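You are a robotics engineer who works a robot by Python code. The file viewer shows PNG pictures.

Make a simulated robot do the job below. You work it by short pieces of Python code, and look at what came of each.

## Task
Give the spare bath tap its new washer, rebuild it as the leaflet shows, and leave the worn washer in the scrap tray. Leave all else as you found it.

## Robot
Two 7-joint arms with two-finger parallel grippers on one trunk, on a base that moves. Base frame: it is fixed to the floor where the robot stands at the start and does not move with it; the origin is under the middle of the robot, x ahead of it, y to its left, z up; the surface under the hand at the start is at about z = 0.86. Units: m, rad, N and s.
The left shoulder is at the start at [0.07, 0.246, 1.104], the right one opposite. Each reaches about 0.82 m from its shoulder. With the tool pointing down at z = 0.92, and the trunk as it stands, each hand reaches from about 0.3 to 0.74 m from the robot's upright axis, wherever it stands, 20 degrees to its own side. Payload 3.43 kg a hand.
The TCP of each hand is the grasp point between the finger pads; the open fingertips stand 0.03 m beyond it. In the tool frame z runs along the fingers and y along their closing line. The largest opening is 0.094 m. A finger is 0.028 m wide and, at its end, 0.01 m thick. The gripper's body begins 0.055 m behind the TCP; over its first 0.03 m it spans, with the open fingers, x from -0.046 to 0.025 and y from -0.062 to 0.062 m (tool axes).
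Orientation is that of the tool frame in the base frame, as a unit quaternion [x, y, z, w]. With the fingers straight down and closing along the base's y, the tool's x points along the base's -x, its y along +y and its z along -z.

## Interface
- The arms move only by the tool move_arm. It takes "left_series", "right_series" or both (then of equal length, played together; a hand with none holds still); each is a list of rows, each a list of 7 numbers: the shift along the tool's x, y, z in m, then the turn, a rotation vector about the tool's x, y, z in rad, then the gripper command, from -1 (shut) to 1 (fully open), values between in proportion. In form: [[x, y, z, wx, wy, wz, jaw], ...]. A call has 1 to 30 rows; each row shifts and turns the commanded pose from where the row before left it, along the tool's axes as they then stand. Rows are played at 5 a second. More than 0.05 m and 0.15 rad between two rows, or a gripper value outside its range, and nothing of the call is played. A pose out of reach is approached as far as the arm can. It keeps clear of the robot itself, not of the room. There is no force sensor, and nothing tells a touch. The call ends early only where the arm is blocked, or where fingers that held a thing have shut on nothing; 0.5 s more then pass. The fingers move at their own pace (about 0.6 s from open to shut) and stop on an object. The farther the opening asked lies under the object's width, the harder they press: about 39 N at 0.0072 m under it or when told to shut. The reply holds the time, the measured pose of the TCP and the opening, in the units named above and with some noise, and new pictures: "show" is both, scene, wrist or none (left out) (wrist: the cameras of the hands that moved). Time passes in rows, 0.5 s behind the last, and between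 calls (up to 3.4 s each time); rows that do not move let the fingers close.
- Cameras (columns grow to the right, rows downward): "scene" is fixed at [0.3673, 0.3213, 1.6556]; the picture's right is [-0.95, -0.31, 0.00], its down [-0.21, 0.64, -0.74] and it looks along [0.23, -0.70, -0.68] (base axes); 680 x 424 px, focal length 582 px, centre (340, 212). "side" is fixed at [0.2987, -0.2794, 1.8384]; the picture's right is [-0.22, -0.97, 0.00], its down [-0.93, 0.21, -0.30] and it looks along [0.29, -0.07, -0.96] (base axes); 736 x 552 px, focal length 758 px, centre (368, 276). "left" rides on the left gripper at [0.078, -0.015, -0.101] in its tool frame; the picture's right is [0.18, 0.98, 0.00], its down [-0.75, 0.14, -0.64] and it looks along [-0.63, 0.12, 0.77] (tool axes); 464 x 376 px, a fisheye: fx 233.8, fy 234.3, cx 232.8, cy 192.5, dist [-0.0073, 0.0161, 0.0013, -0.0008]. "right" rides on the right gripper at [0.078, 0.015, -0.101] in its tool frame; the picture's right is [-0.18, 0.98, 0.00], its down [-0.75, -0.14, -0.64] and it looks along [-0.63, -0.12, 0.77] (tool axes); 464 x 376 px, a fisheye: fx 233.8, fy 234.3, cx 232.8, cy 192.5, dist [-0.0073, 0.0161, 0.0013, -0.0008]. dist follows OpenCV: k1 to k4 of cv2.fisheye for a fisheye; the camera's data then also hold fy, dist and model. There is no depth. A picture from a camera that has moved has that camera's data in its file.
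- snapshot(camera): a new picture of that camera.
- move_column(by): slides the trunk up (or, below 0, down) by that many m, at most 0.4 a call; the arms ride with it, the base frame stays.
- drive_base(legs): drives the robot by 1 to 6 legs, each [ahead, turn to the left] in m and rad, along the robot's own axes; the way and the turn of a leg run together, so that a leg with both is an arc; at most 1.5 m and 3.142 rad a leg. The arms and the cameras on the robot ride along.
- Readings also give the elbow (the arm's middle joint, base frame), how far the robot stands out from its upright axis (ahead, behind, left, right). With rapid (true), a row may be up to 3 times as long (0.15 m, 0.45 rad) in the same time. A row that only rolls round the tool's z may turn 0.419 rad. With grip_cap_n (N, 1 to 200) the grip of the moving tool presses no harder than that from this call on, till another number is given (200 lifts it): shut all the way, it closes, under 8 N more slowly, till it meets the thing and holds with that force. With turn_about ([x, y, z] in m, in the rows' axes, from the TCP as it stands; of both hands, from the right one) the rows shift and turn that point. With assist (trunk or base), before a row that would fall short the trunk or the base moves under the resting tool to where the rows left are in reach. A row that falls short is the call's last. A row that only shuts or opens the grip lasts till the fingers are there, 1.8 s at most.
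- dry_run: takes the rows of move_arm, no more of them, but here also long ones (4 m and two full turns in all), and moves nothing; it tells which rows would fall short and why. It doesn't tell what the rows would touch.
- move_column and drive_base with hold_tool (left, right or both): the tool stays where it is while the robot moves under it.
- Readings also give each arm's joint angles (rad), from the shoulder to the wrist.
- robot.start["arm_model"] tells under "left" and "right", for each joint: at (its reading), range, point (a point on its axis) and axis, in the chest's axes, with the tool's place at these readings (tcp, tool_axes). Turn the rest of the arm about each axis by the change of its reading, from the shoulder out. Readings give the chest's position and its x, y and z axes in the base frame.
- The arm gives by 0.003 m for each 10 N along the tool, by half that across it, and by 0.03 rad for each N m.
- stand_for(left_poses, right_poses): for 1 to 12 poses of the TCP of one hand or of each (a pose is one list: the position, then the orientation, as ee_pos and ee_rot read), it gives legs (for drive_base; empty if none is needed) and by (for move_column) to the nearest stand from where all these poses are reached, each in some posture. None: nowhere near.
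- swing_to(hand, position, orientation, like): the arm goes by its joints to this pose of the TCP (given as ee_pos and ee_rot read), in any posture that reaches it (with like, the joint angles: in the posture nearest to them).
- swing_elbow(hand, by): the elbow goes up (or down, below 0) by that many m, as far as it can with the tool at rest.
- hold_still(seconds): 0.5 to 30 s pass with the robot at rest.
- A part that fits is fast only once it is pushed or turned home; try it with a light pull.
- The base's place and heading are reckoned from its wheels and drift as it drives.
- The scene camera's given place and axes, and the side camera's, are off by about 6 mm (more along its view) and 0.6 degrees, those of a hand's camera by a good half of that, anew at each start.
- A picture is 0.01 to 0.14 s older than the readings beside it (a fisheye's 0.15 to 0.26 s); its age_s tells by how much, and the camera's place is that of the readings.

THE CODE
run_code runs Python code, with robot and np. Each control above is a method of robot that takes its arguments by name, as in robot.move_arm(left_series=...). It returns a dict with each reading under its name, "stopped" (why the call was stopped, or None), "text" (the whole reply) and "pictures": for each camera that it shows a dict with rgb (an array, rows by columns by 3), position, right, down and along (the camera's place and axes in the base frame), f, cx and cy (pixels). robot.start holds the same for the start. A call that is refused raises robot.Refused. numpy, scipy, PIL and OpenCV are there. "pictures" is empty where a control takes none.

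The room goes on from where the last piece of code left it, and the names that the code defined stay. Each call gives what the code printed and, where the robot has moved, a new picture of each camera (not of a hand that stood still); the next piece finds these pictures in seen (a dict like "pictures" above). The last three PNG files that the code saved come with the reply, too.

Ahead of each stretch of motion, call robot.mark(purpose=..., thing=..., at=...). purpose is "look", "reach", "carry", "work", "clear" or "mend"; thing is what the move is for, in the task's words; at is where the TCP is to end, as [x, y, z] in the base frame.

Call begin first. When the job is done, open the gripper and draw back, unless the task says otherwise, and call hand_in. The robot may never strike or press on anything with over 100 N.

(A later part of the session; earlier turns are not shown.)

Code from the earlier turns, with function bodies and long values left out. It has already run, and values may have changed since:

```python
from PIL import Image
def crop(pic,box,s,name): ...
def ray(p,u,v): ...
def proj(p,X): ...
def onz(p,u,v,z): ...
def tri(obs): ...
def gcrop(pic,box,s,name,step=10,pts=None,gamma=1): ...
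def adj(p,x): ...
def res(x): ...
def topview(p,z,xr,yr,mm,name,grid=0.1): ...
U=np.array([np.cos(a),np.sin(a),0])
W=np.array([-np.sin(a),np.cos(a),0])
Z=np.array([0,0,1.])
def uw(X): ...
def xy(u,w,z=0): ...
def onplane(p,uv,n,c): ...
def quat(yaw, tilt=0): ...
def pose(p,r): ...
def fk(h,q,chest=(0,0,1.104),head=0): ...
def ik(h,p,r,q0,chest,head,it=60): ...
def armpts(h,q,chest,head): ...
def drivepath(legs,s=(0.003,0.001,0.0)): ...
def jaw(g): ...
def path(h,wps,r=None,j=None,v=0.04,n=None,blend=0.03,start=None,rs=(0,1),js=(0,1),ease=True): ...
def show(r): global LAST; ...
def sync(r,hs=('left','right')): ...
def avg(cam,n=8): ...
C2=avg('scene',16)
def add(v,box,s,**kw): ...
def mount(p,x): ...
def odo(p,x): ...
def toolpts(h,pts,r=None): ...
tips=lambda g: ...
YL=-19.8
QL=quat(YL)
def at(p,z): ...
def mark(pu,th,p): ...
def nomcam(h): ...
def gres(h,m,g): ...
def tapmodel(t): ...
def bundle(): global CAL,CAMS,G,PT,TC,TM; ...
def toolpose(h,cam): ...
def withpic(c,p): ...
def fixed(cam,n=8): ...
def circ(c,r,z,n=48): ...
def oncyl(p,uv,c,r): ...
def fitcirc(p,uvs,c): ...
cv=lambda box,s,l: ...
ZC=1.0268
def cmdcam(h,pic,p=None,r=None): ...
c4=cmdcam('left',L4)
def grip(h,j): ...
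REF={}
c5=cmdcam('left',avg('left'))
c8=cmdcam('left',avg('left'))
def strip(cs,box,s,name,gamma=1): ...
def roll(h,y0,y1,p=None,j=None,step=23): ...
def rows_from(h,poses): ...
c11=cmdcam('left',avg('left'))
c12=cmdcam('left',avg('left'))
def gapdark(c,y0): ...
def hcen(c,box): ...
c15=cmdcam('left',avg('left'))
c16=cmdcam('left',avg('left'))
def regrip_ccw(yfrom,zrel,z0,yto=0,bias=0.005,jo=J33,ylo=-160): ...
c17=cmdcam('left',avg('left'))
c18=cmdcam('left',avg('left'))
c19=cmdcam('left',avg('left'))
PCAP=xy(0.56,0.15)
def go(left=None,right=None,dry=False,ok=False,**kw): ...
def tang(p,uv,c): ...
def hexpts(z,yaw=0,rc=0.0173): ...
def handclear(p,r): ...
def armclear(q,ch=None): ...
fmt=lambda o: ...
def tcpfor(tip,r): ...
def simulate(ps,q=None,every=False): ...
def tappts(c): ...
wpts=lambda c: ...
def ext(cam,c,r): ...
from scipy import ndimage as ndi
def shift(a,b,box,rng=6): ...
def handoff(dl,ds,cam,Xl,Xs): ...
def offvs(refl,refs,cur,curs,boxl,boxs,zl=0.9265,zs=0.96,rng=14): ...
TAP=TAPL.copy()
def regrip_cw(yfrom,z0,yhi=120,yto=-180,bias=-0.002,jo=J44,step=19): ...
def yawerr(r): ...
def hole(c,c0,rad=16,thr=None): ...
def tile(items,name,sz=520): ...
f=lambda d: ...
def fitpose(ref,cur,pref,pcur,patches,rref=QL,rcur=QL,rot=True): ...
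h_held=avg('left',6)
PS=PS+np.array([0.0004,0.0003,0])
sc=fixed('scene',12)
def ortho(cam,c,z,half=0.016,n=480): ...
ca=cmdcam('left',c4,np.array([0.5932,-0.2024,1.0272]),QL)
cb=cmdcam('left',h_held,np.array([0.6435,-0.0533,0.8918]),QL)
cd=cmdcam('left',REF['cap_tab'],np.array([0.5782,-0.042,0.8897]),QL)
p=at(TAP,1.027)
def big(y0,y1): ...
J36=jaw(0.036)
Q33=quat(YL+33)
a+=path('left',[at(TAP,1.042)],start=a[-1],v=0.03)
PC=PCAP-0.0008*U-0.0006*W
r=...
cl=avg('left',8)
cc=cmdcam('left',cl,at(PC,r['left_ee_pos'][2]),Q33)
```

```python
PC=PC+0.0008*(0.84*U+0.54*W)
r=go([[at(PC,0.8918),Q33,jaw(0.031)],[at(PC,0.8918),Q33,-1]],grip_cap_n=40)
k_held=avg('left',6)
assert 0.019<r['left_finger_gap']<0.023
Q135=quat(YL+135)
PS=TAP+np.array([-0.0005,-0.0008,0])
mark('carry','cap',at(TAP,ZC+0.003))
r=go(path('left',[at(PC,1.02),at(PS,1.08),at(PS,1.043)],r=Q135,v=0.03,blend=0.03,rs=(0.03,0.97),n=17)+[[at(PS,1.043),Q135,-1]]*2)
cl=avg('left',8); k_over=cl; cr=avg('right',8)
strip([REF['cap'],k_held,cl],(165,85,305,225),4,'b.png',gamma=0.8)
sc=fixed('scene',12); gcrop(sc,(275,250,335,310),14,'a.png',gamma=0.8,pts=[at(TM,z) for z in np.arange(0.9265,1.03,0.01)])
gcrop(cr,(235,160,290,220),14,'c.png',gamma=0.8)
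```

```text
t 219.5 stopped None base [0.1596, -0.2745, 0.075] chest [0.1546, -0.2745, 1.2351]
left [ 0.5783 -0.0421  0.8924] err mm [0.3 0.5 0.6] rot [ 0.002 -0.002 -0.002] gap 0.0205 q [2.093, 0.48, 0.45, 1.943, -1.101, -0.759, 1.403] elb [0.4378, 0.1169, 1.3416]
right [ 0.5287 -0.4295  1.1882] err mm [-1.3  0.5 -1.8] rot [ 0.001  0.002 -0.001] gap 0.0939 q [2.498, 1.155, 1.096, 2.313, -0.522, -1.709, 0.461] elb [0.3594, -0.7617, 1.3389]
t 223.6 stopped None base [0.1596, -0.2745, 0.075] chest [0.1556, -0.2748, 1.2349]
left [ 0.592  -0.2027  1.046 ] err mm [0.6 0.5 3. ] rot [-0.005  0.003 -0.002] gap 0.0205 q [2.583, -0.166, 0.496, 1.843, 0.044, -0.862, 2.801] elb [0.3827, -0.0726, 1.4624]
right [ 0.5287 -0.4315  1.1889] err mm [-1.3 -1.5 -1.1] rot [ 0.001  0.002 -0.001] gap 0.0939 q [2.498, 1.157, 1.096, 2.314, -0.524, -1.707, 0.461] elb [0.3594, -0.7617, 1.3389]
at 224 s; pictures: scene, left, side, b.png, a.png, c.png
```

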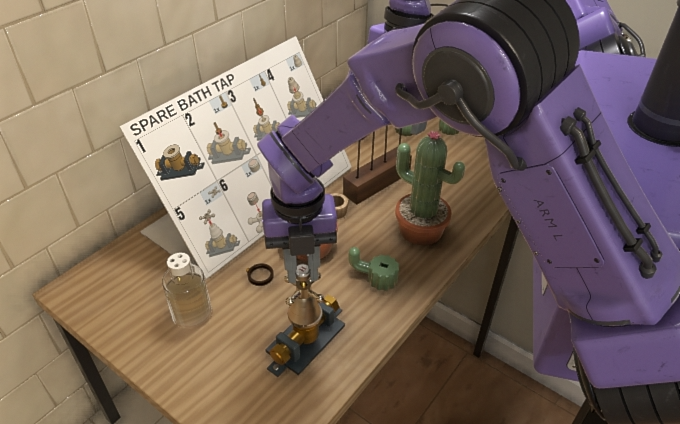

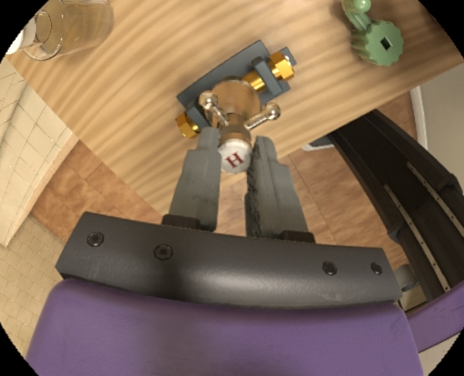

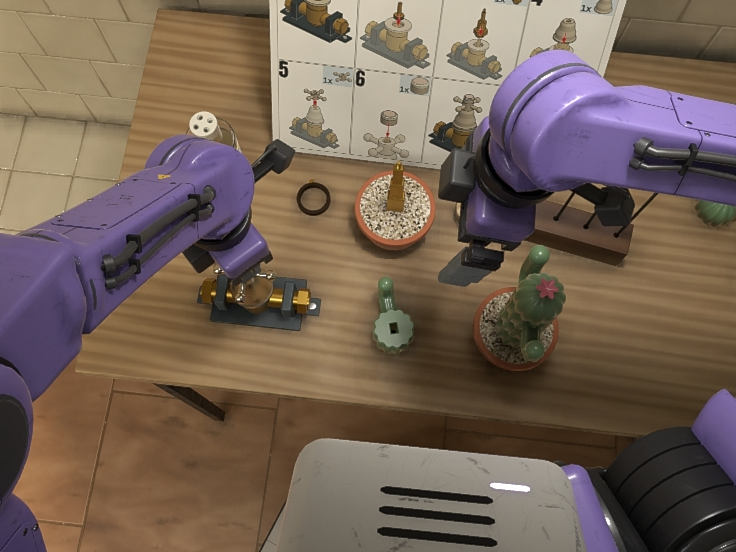

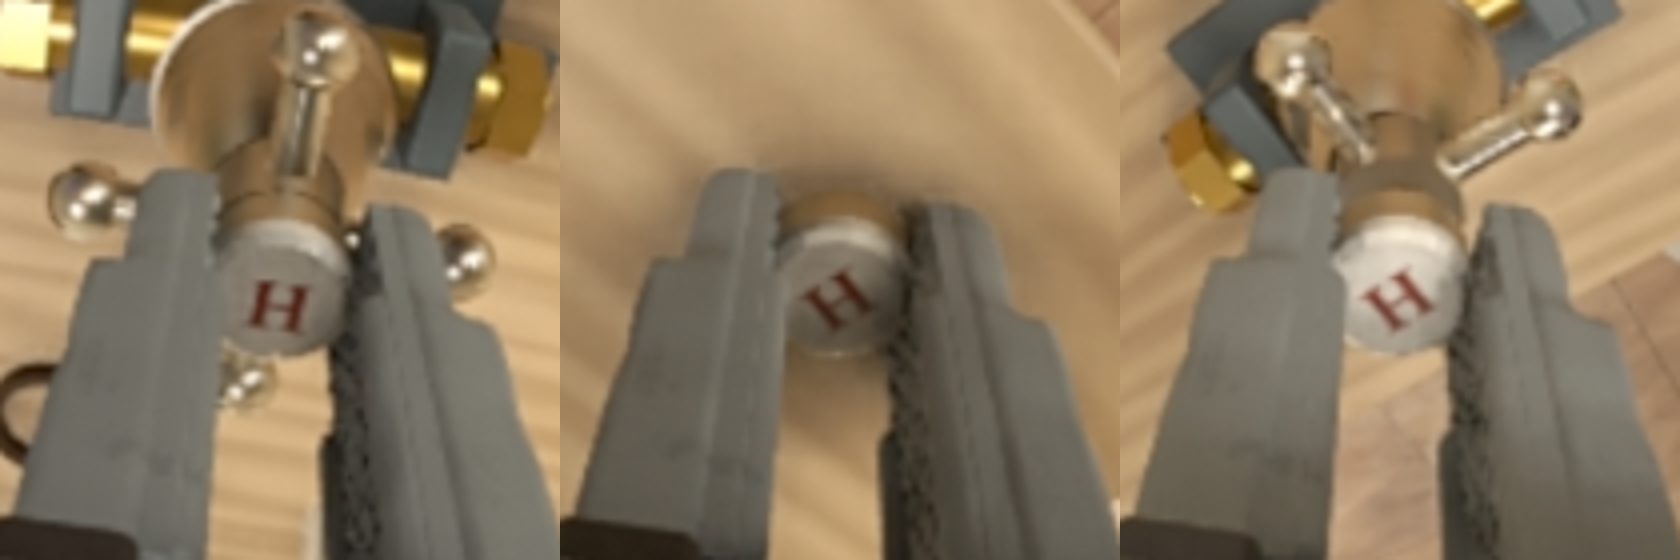

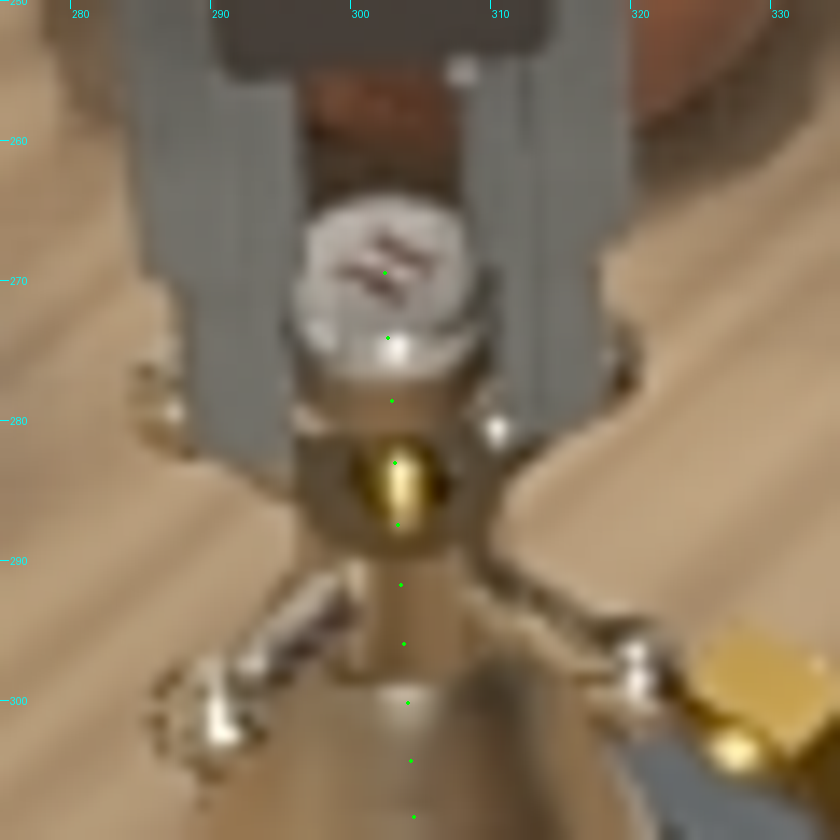

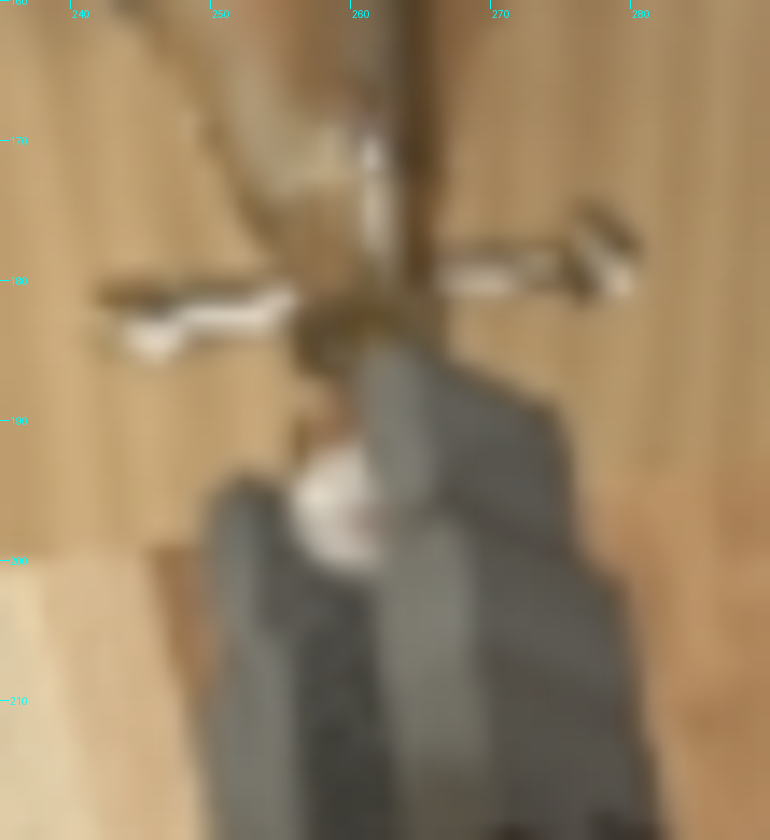

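```python
def redc(c,c0,rad):
    a=c['rgb'].astype(float); Y,X=np.mgrid[int(c0[1]-rad-1):int(c0[1]+rad+2),int(c0[0]-rad-1):int(c0[0]+rad+2)]
    m=np.hypot(X+.5-c0[0],(Y+.5-c0[1])*1.15)<rad; g=a[Y,X,1]; w=np.clip(np.percentile(g[m],85)-g-8,0,None)*m
    return np.array([((X+.5)*w).sum(),((Y+.5)*w).sum()])/w.sum()
gcrop(C2,(285,260,325,300),20,'a.png',gamma=0.8,pts=[at(TM,z) for z in np.arange(0.9265,1.03,0.01)])
H0=redc(C2,(303.1,278.2),4.4); H1=redc(sc,(302.7,269.1),4.4); print(H0,H1)
Ha=redc(REF['cap'],(234.5,161.5),12); Hb=redc(k_over,(234.5,160),12); print(Ha,Hb)
PAT4=[((175,52,296,76),0.864),((158,72,185,108),0.895),((285,94,308,130),0.895),((50,35,105,85),0.89)]
print(REF['cap']['position'])
Image.fromarray(np.hstack([REF['cap']['rgb'],k_over['rgb']])).resize((1856,752),Image.BICUBIC).save('c.png')
pcur=np.array(r['left_ee_pos']); ca=cmdcam('left',REF['cap'],np.array([0.5932,-0.2024,1.0272]),QL); cb=cmdcam('left',k_over,pcur,Q135)
T0=(0.593,-0.2022)
Image.fromarray(np.vstack([np.hstack([ortho(c,T0,0.9265,0.035),ortho(c,T0,0.974,0.02),ortho(c,T0,0.9948,0.02),ortho(c,T0,zz,0.02)]) for c,zz in ((ca,1.0080),(cb,1.046-0.0205))])).save('b.png')
```

```text
[302.7071 278.2488] [302.9515 269.7133]
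[235.2443 161.9848] [235.6045 161.8003]
[ 0.5234 -0.1917  1.1213]
at 224 s; pictures: a.png, c.png, b.png
```

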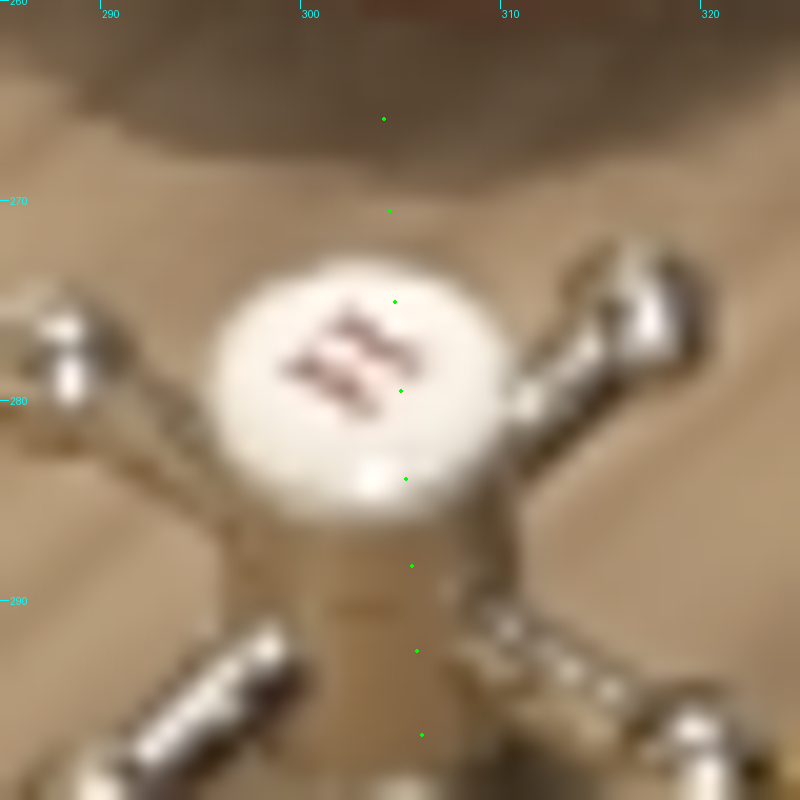

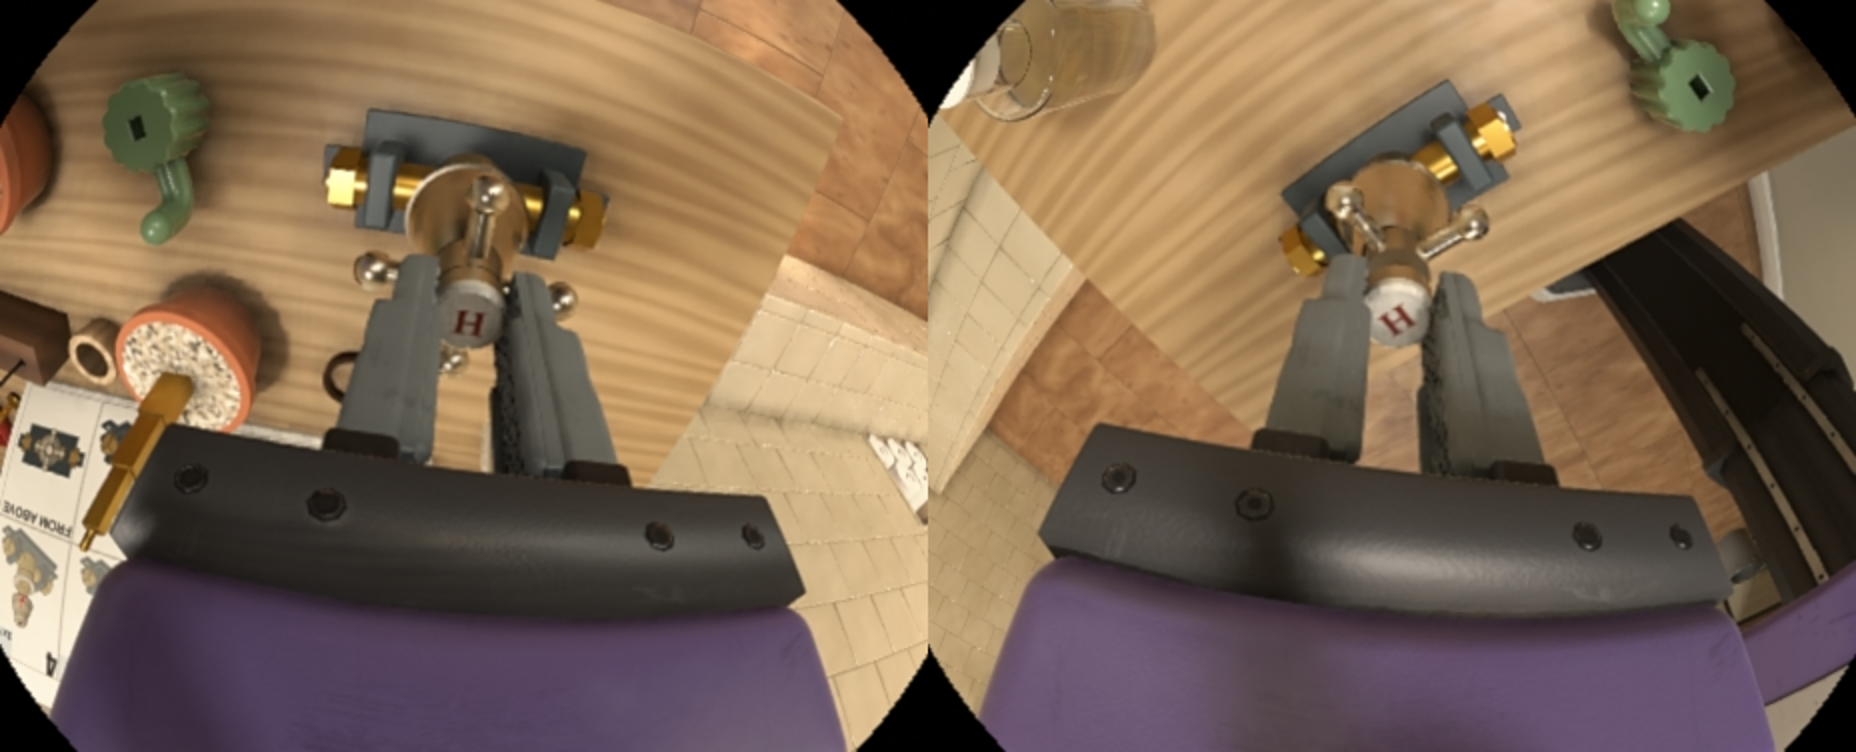

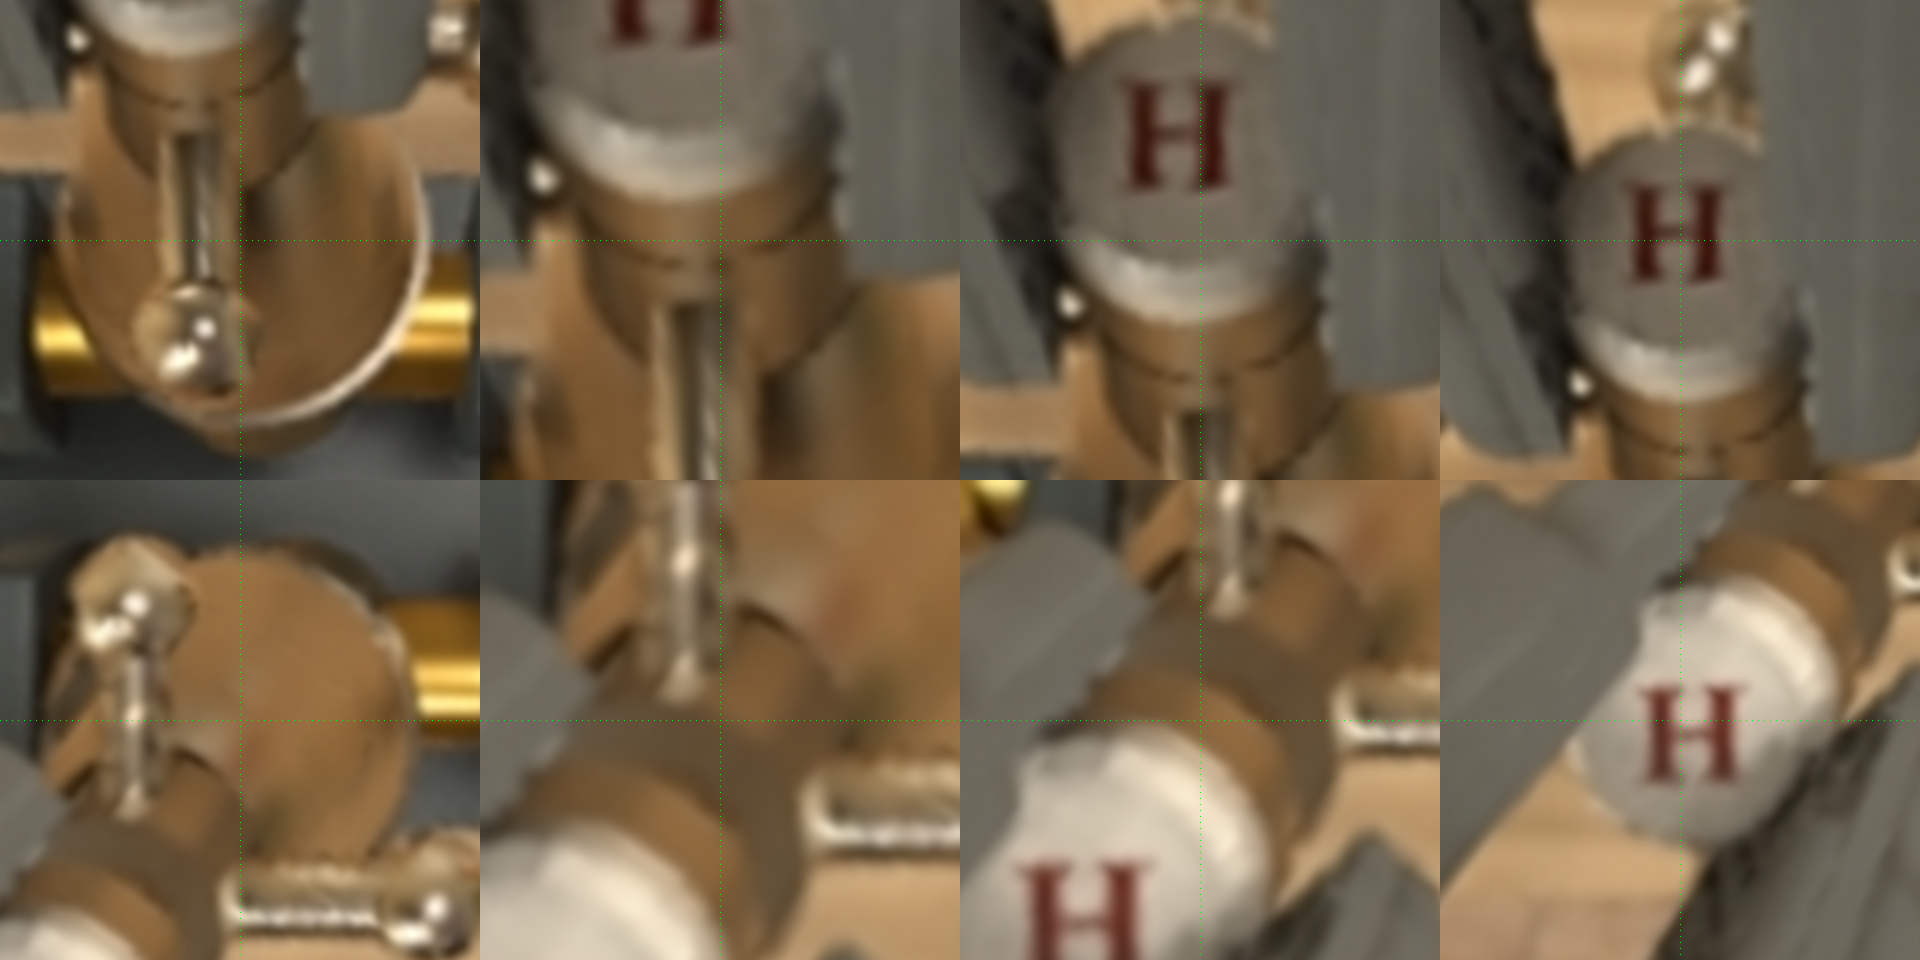

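```python
PS=PS+np.array([0.0007,0.0004,0])
r=go(path('left',[at(PS,1.0255)],v=0.004))
cl=avg('left',8); k_set=cl
sc=fixed('scene',12); sc_set=sc; gcrop(sc,(285,260,325,300),20,'a.png',gamma=0.8)
print(redc(sc,(302.7,277),4.4))
strip([REF['cap'],cl],(195,105,275,185),10,'b.png',gamma=0.8)
```

```text
t 225.1 stopped None base [0.1596, -0.2745, 0.075] chest [0.1537, -0.2742, 1.236]
left [ 0.5924 -0.2021  1.0343] err mm [0.3 0.7 8.8] rot [-0.006 -0.001 -0.001] gap 0.0205 q [2.559, -0.182, 0.483, 1.841, 0.035, -0.827, 2.787] elb [0.3868, -0.0732, 1.4548]
right [ 0.5265 -0.43    1.1889] err mm [-3.5  0.  -1.1] rot [ 0.001 -0.    -0.001] gap 0.0939 q [2.496, 1.157, 1.096, 2.314, -0.525, -1.707, 0.461] elb [0.3594, -0.7617, 1.3389]
[303.0079 275.9306]
at 225 s; pictures: scene, left, side, a.png, b.png
```

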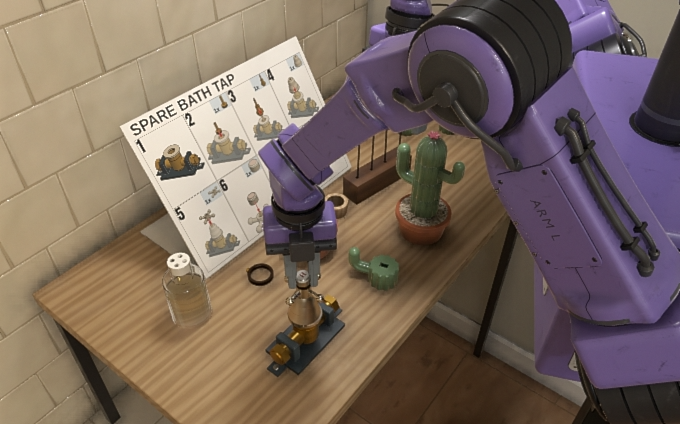

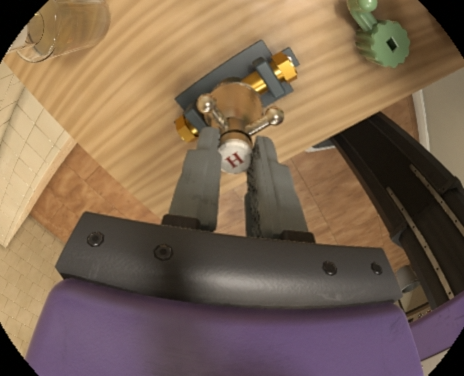

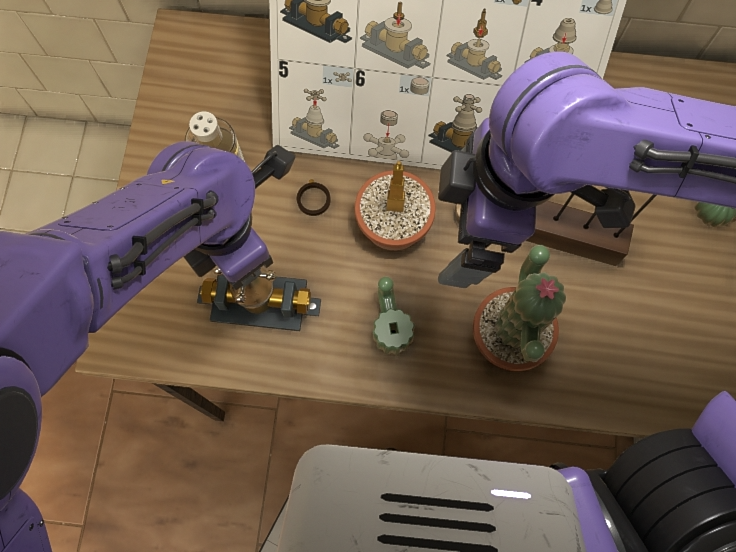

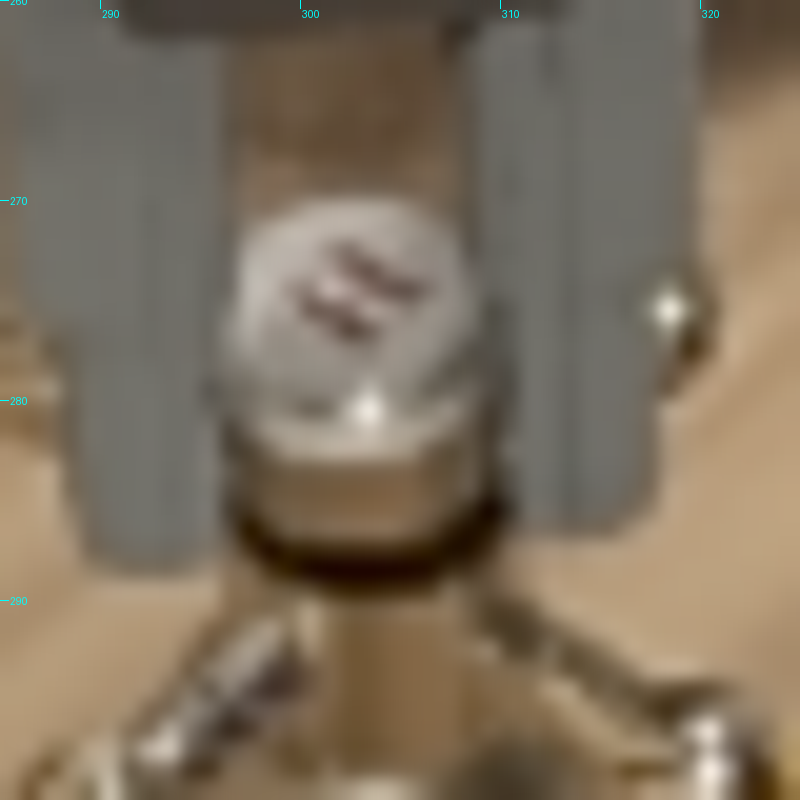

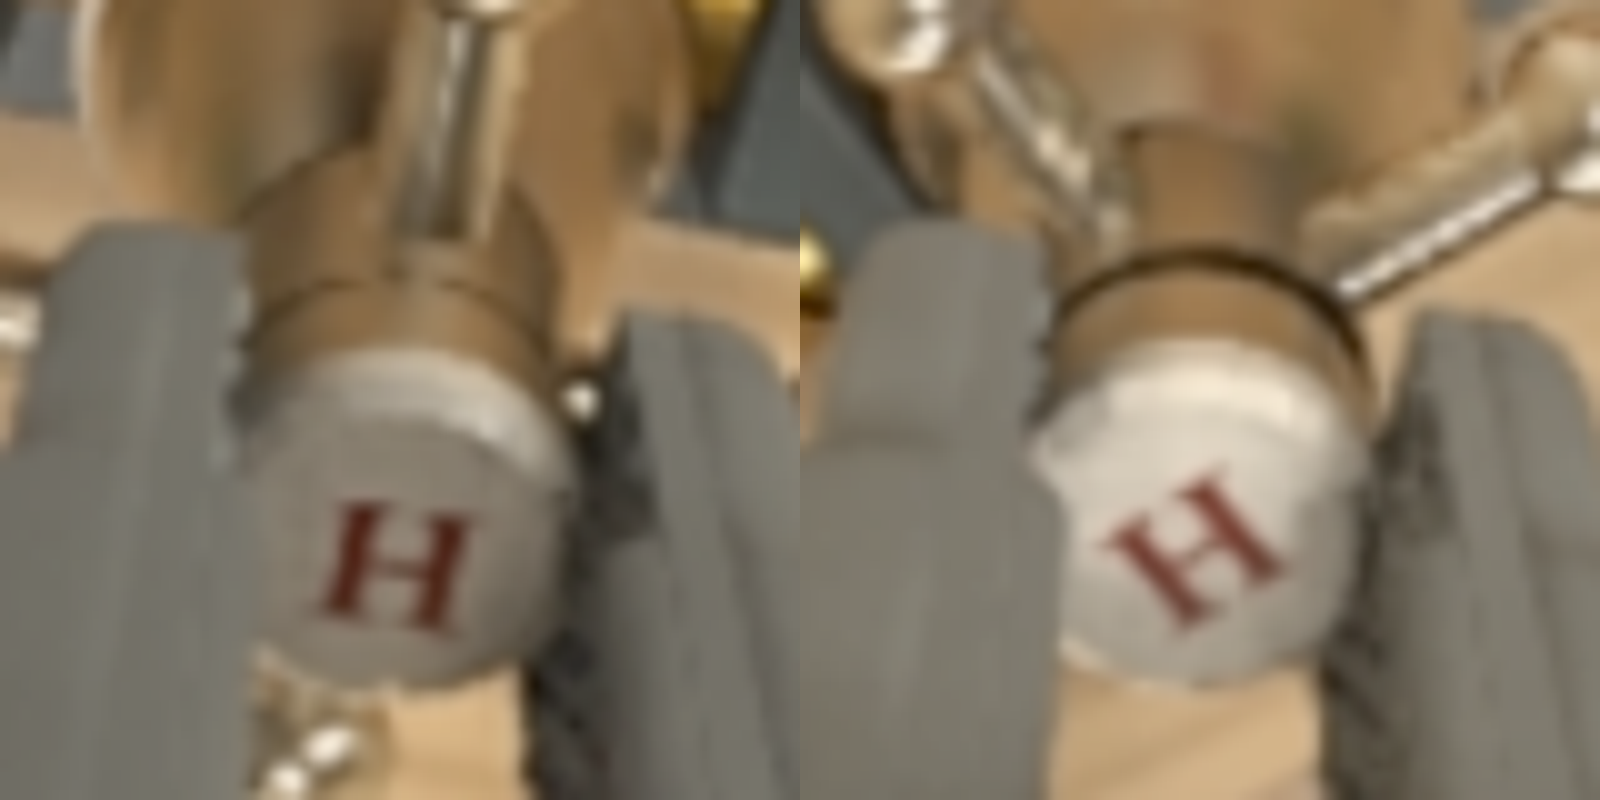

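```python
strip([c8,c12,c16,c18,k_set],(210,115,260,180),7,'a.png',gamma=0.8)
strip([c5,c11,c15,c17,c19],(210,115,260,180),7,'b.png',gamma=0.8)
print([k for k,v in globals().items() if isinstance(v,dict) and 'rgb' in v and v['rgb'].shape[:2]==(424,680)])
cr=avg('right',16); gcrop(cr,(240,165,285,210),20,'c.png',gamma=0.8)
for cam in (sc,cmdcam('left',k_set),cmdcam('right',cr)):
    print([ (proj(cam,at(PS,1.0)+0.001*d)-proj(cam,at(PS,1.0))).round(3) for d in (Q135.apply([1,0,0]),Q135.apply([0,1,0]),Z)])
print(Q135.apply([1,0,0]),Q135.apply([0,1,0]))
```

```text
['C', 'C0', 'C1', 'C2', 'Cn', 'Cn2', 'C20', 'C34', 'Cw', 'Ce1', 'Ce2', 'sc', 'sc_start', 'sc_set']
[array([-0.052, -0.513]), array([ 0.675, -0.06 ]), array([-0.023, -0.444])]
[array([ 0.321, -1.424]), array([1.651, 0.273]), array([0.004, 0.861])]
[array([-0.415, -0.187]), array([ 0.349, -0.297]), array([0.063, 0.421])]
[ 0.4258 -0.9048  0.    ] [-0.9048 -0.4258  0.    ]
at 225 s; pictures: a.png, b.png, c.png
```

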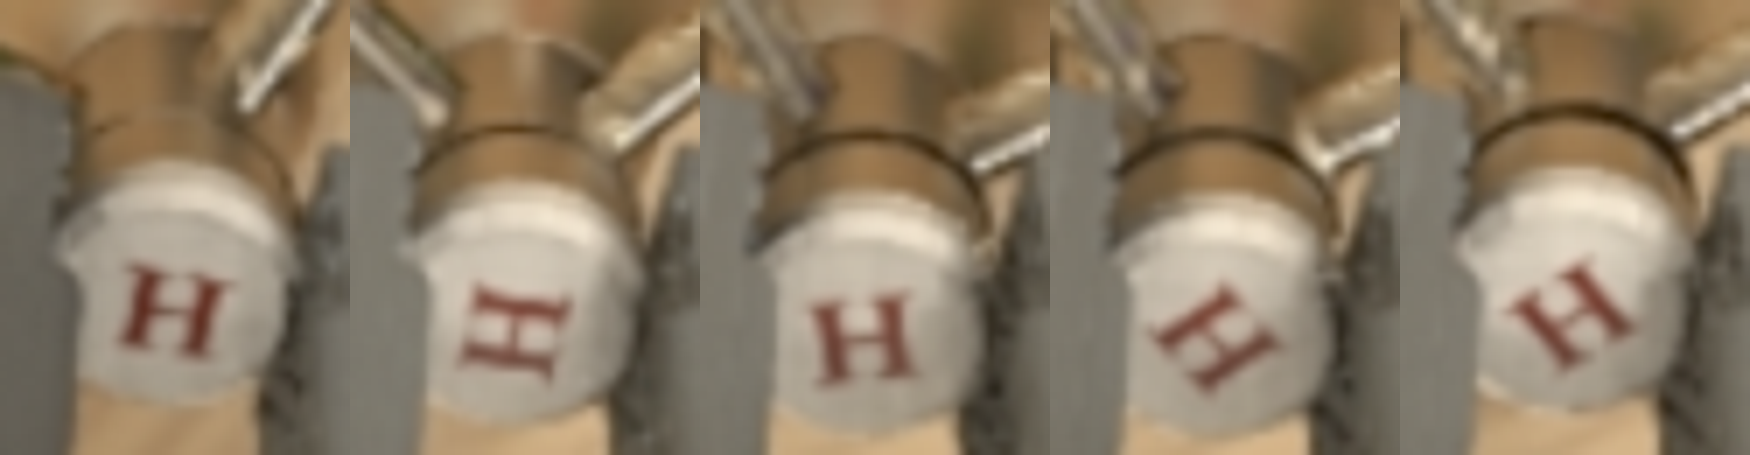

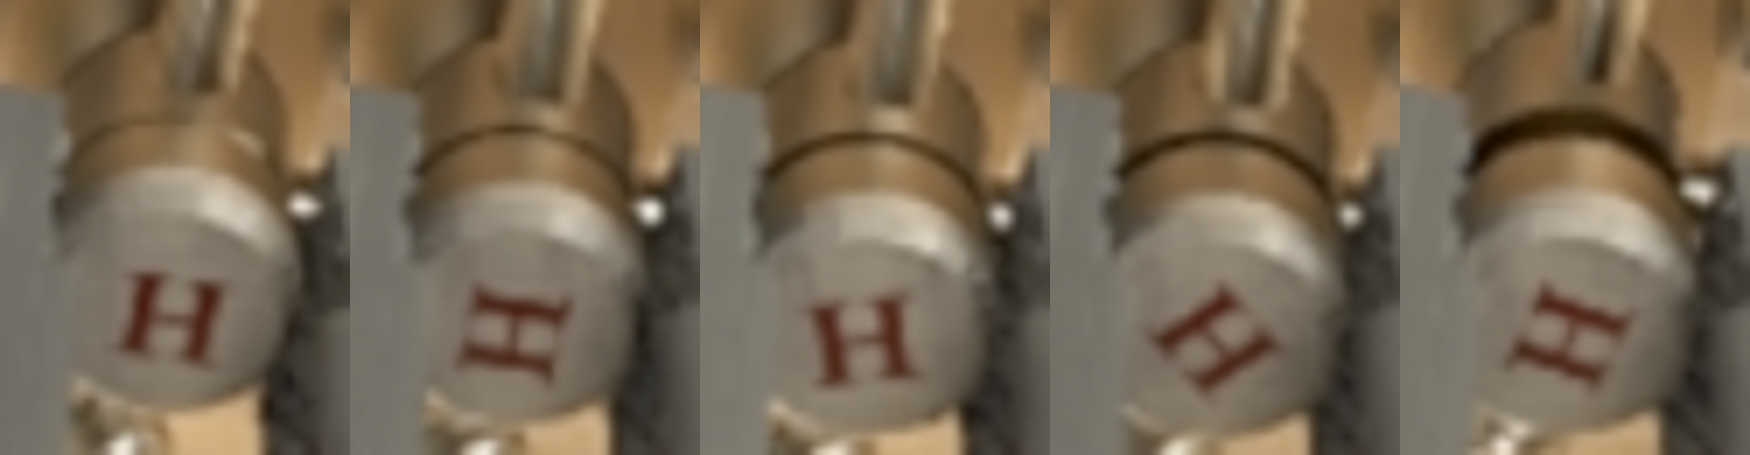

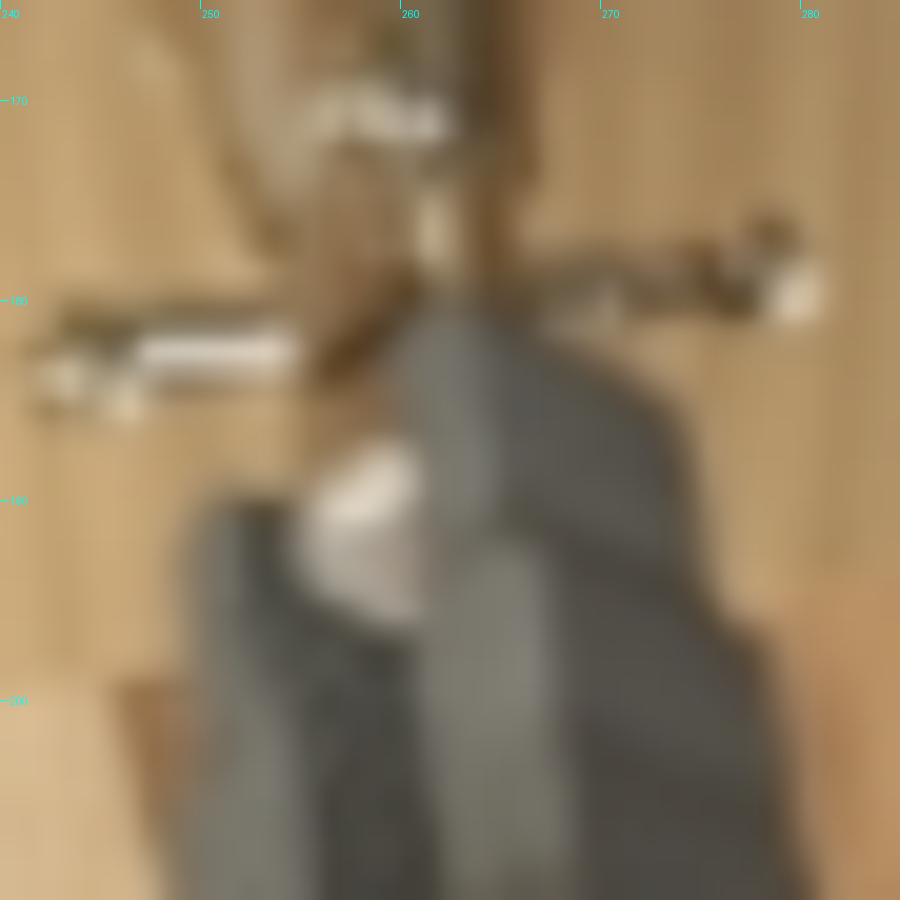

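```python
mark('mend','cap',at(TAP,ZC+0.004))
PS0=PS.copy(); PS=PS0-0.0018*Q135.apply([1,0,0])
r=go([[at(PS0,1.033),Q135,-1],[at(PS,1.035),Q135,-1],[at(PS,1.033),Q135,-1],[at(PS,1.030),Q135,-1],[at(PS,1.027),Q135,-1],[at(PS,1.027),Q135,-1]])
cl=avg('left',8); k_set2=cl
sc=fixed('scene',12); sc_set2=sc; strip([C2,sc_set,sc],(285,260,325,300),15,'a.png',gamma=0.8)
strip([c18,k_set,cl],(205,110,265,180),10,'b.png',gamma=0.8)
cr=avg('right',16); gcrop(cr,(240,165,285,210),20,'c.png',gamma=0.8)
```

```text
t 226.7 stopped None base [0.1596, -0.2745, 0.075] chest [0.1546, -0.2759, 1.2361]
left [ 0.5915 -0.1999  1.0304] err mm [0.2 1.3 3.4] rot [-0.005  0.003 -0.001] gap 0.0205 q [2.557, -0.183, 0.48, 1.847, 0.037, -0.822, 2.78] elb [0.3886, -0.0753, 1.4579]
right [ 0.5285 -0.43    1.1888] err mm [-1.5  0.  -1.2] rot [ 0.001  0.002 -0.001] gap 0.0939 q [2.498, 1.157, 1.096, 2.313, -0.524, -1.707, 0.461] elb [0.3594, -0.7617, 1.3389]
at 227 s; pictures: scene, side, a.png, b.png, c.png
```

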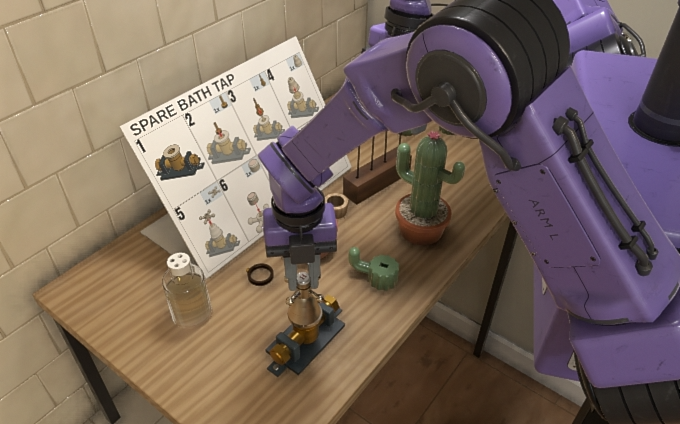

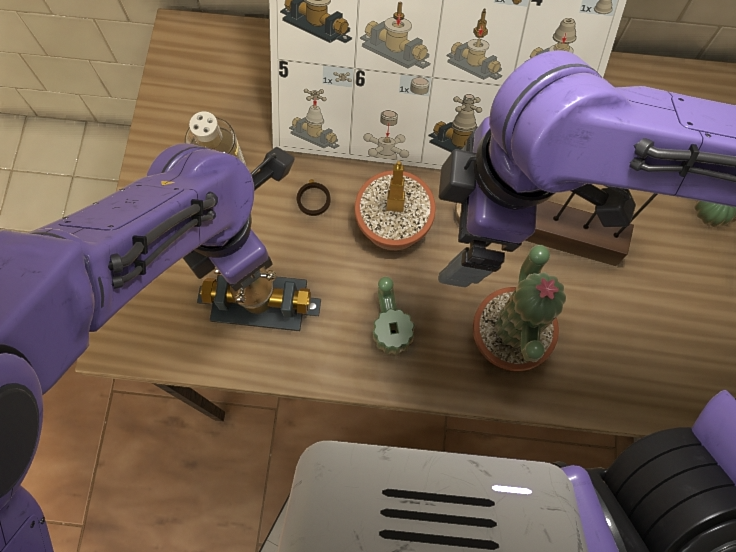

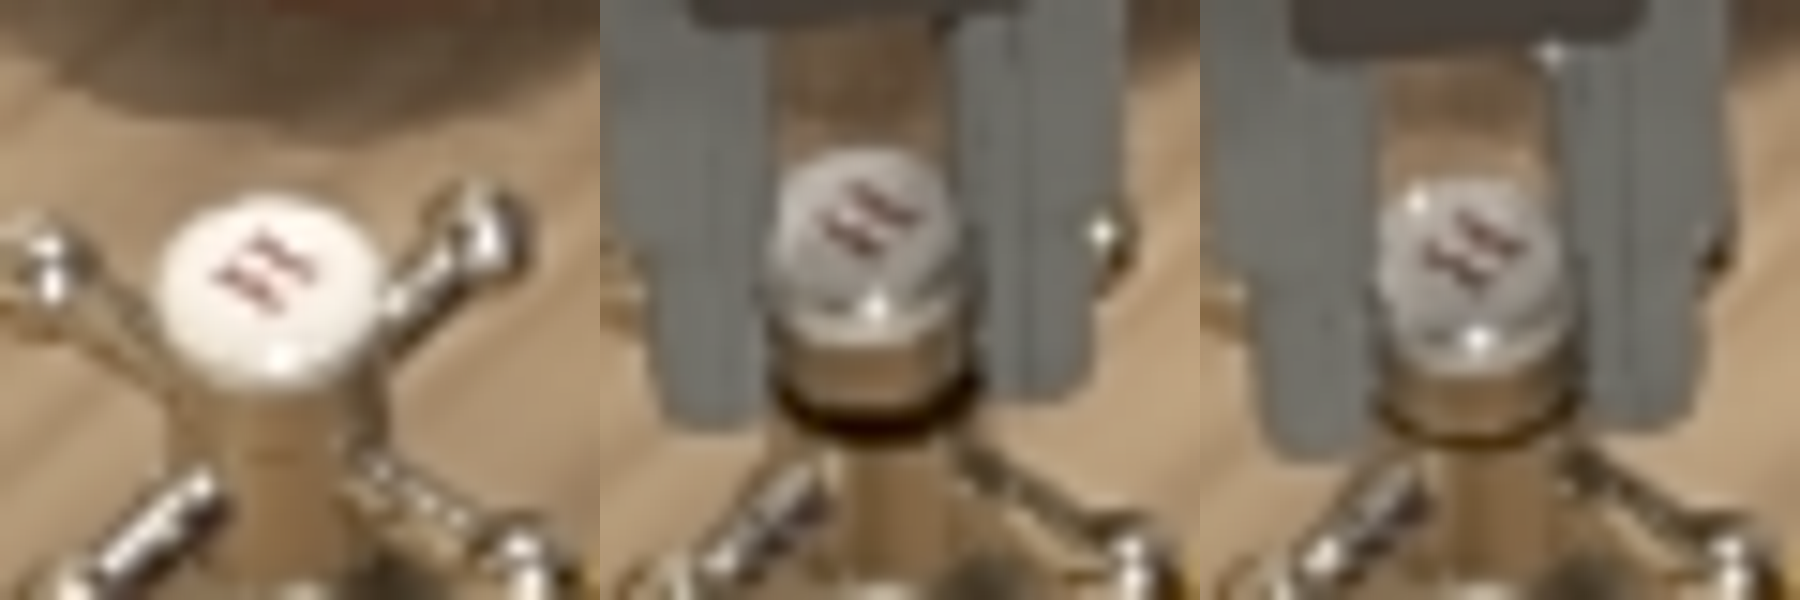

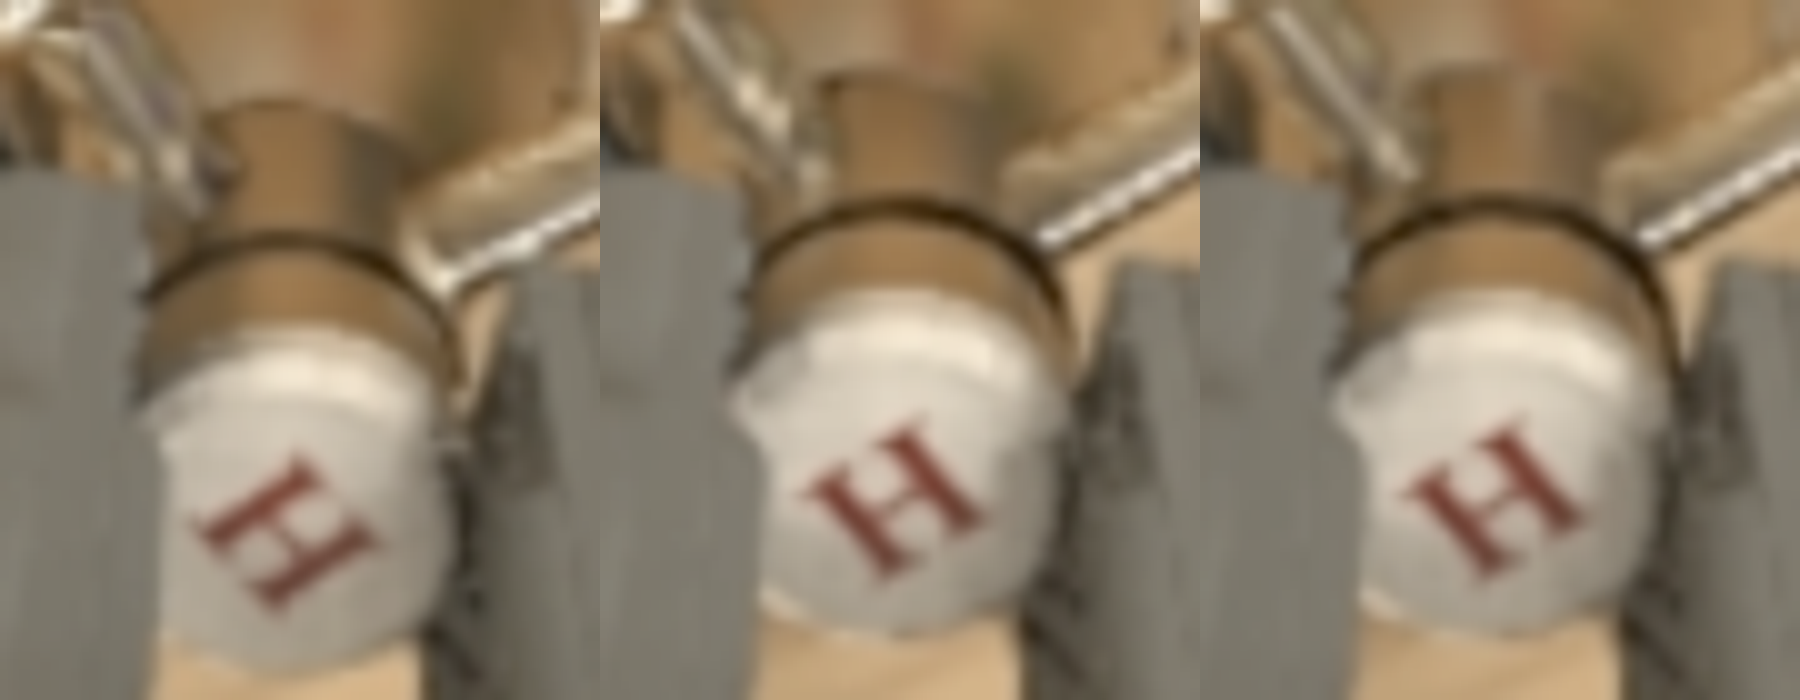

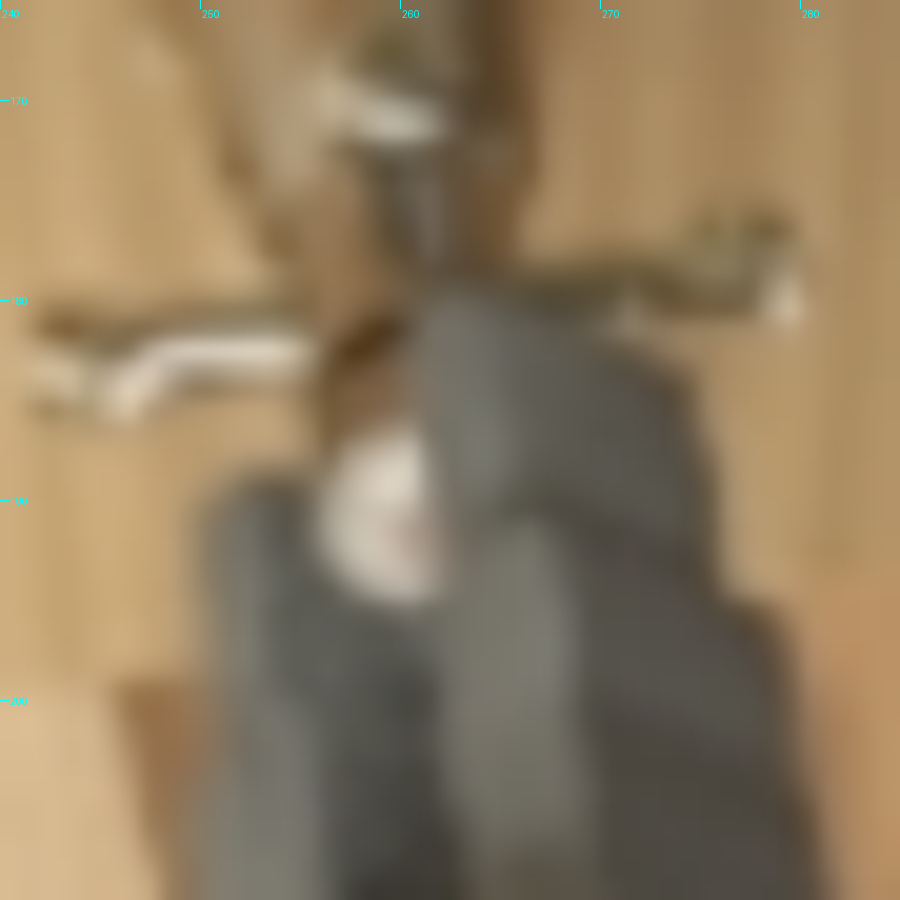

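```python
mark('work','cap',at(TAP,ZC))
z=1.026
a=[[at(PS,z),quat(YL+130),-1],[at(PS,z),quat(YL+115),-1],[at(PS,z),quat(YL+100),-1],[at((PS+TAP)/2,z),quat(YL+92),-1],[at(TAP,z),quat(YL+84),-1]]
a+=roll('left',84,-219,at(TAP,z),-1,step=19)+[[at(TAP,z),quat(YL-225),-1]]
r=go(a,ok=True)
cl=avg('left',8); k1=cl
strip([c8,k_set2,cl],(205,110,265,180),10,'b.png',gamma=0.8)
cr=avg('right',16); gcrop(cr,(240,165,285,210),20,'c.png',gamma=0.8)
```

```text
t 231.6 stopped None base [0.1596, -0.2745, 0.076] chest [0.1535, -0.2755, 1.2325]
left [ 0.5915 -0.2012  1.0298] err mm [-0.4  1.2  3.8] rot [0.    0.004 0.002] gap 0.0205 q [1.625, 0.494, 1.478, 1.84, -0.972, -1.808, -2.436] elb [0.4664, 0.107, 1.246]
right [ 0.5273 -0.4289  1.1888] err mm [-2.7  1.1 -1.2] rot [ 0.001 -0.    -0.001] gap 0.0939 q [2.503, 1.154, 1.1, 2.307, -0.513, -1.714, 0.463] elb [0.3609, -0.7611, 1.3373]
at 232 s; pictures: scene, side, b.png, c.png
```

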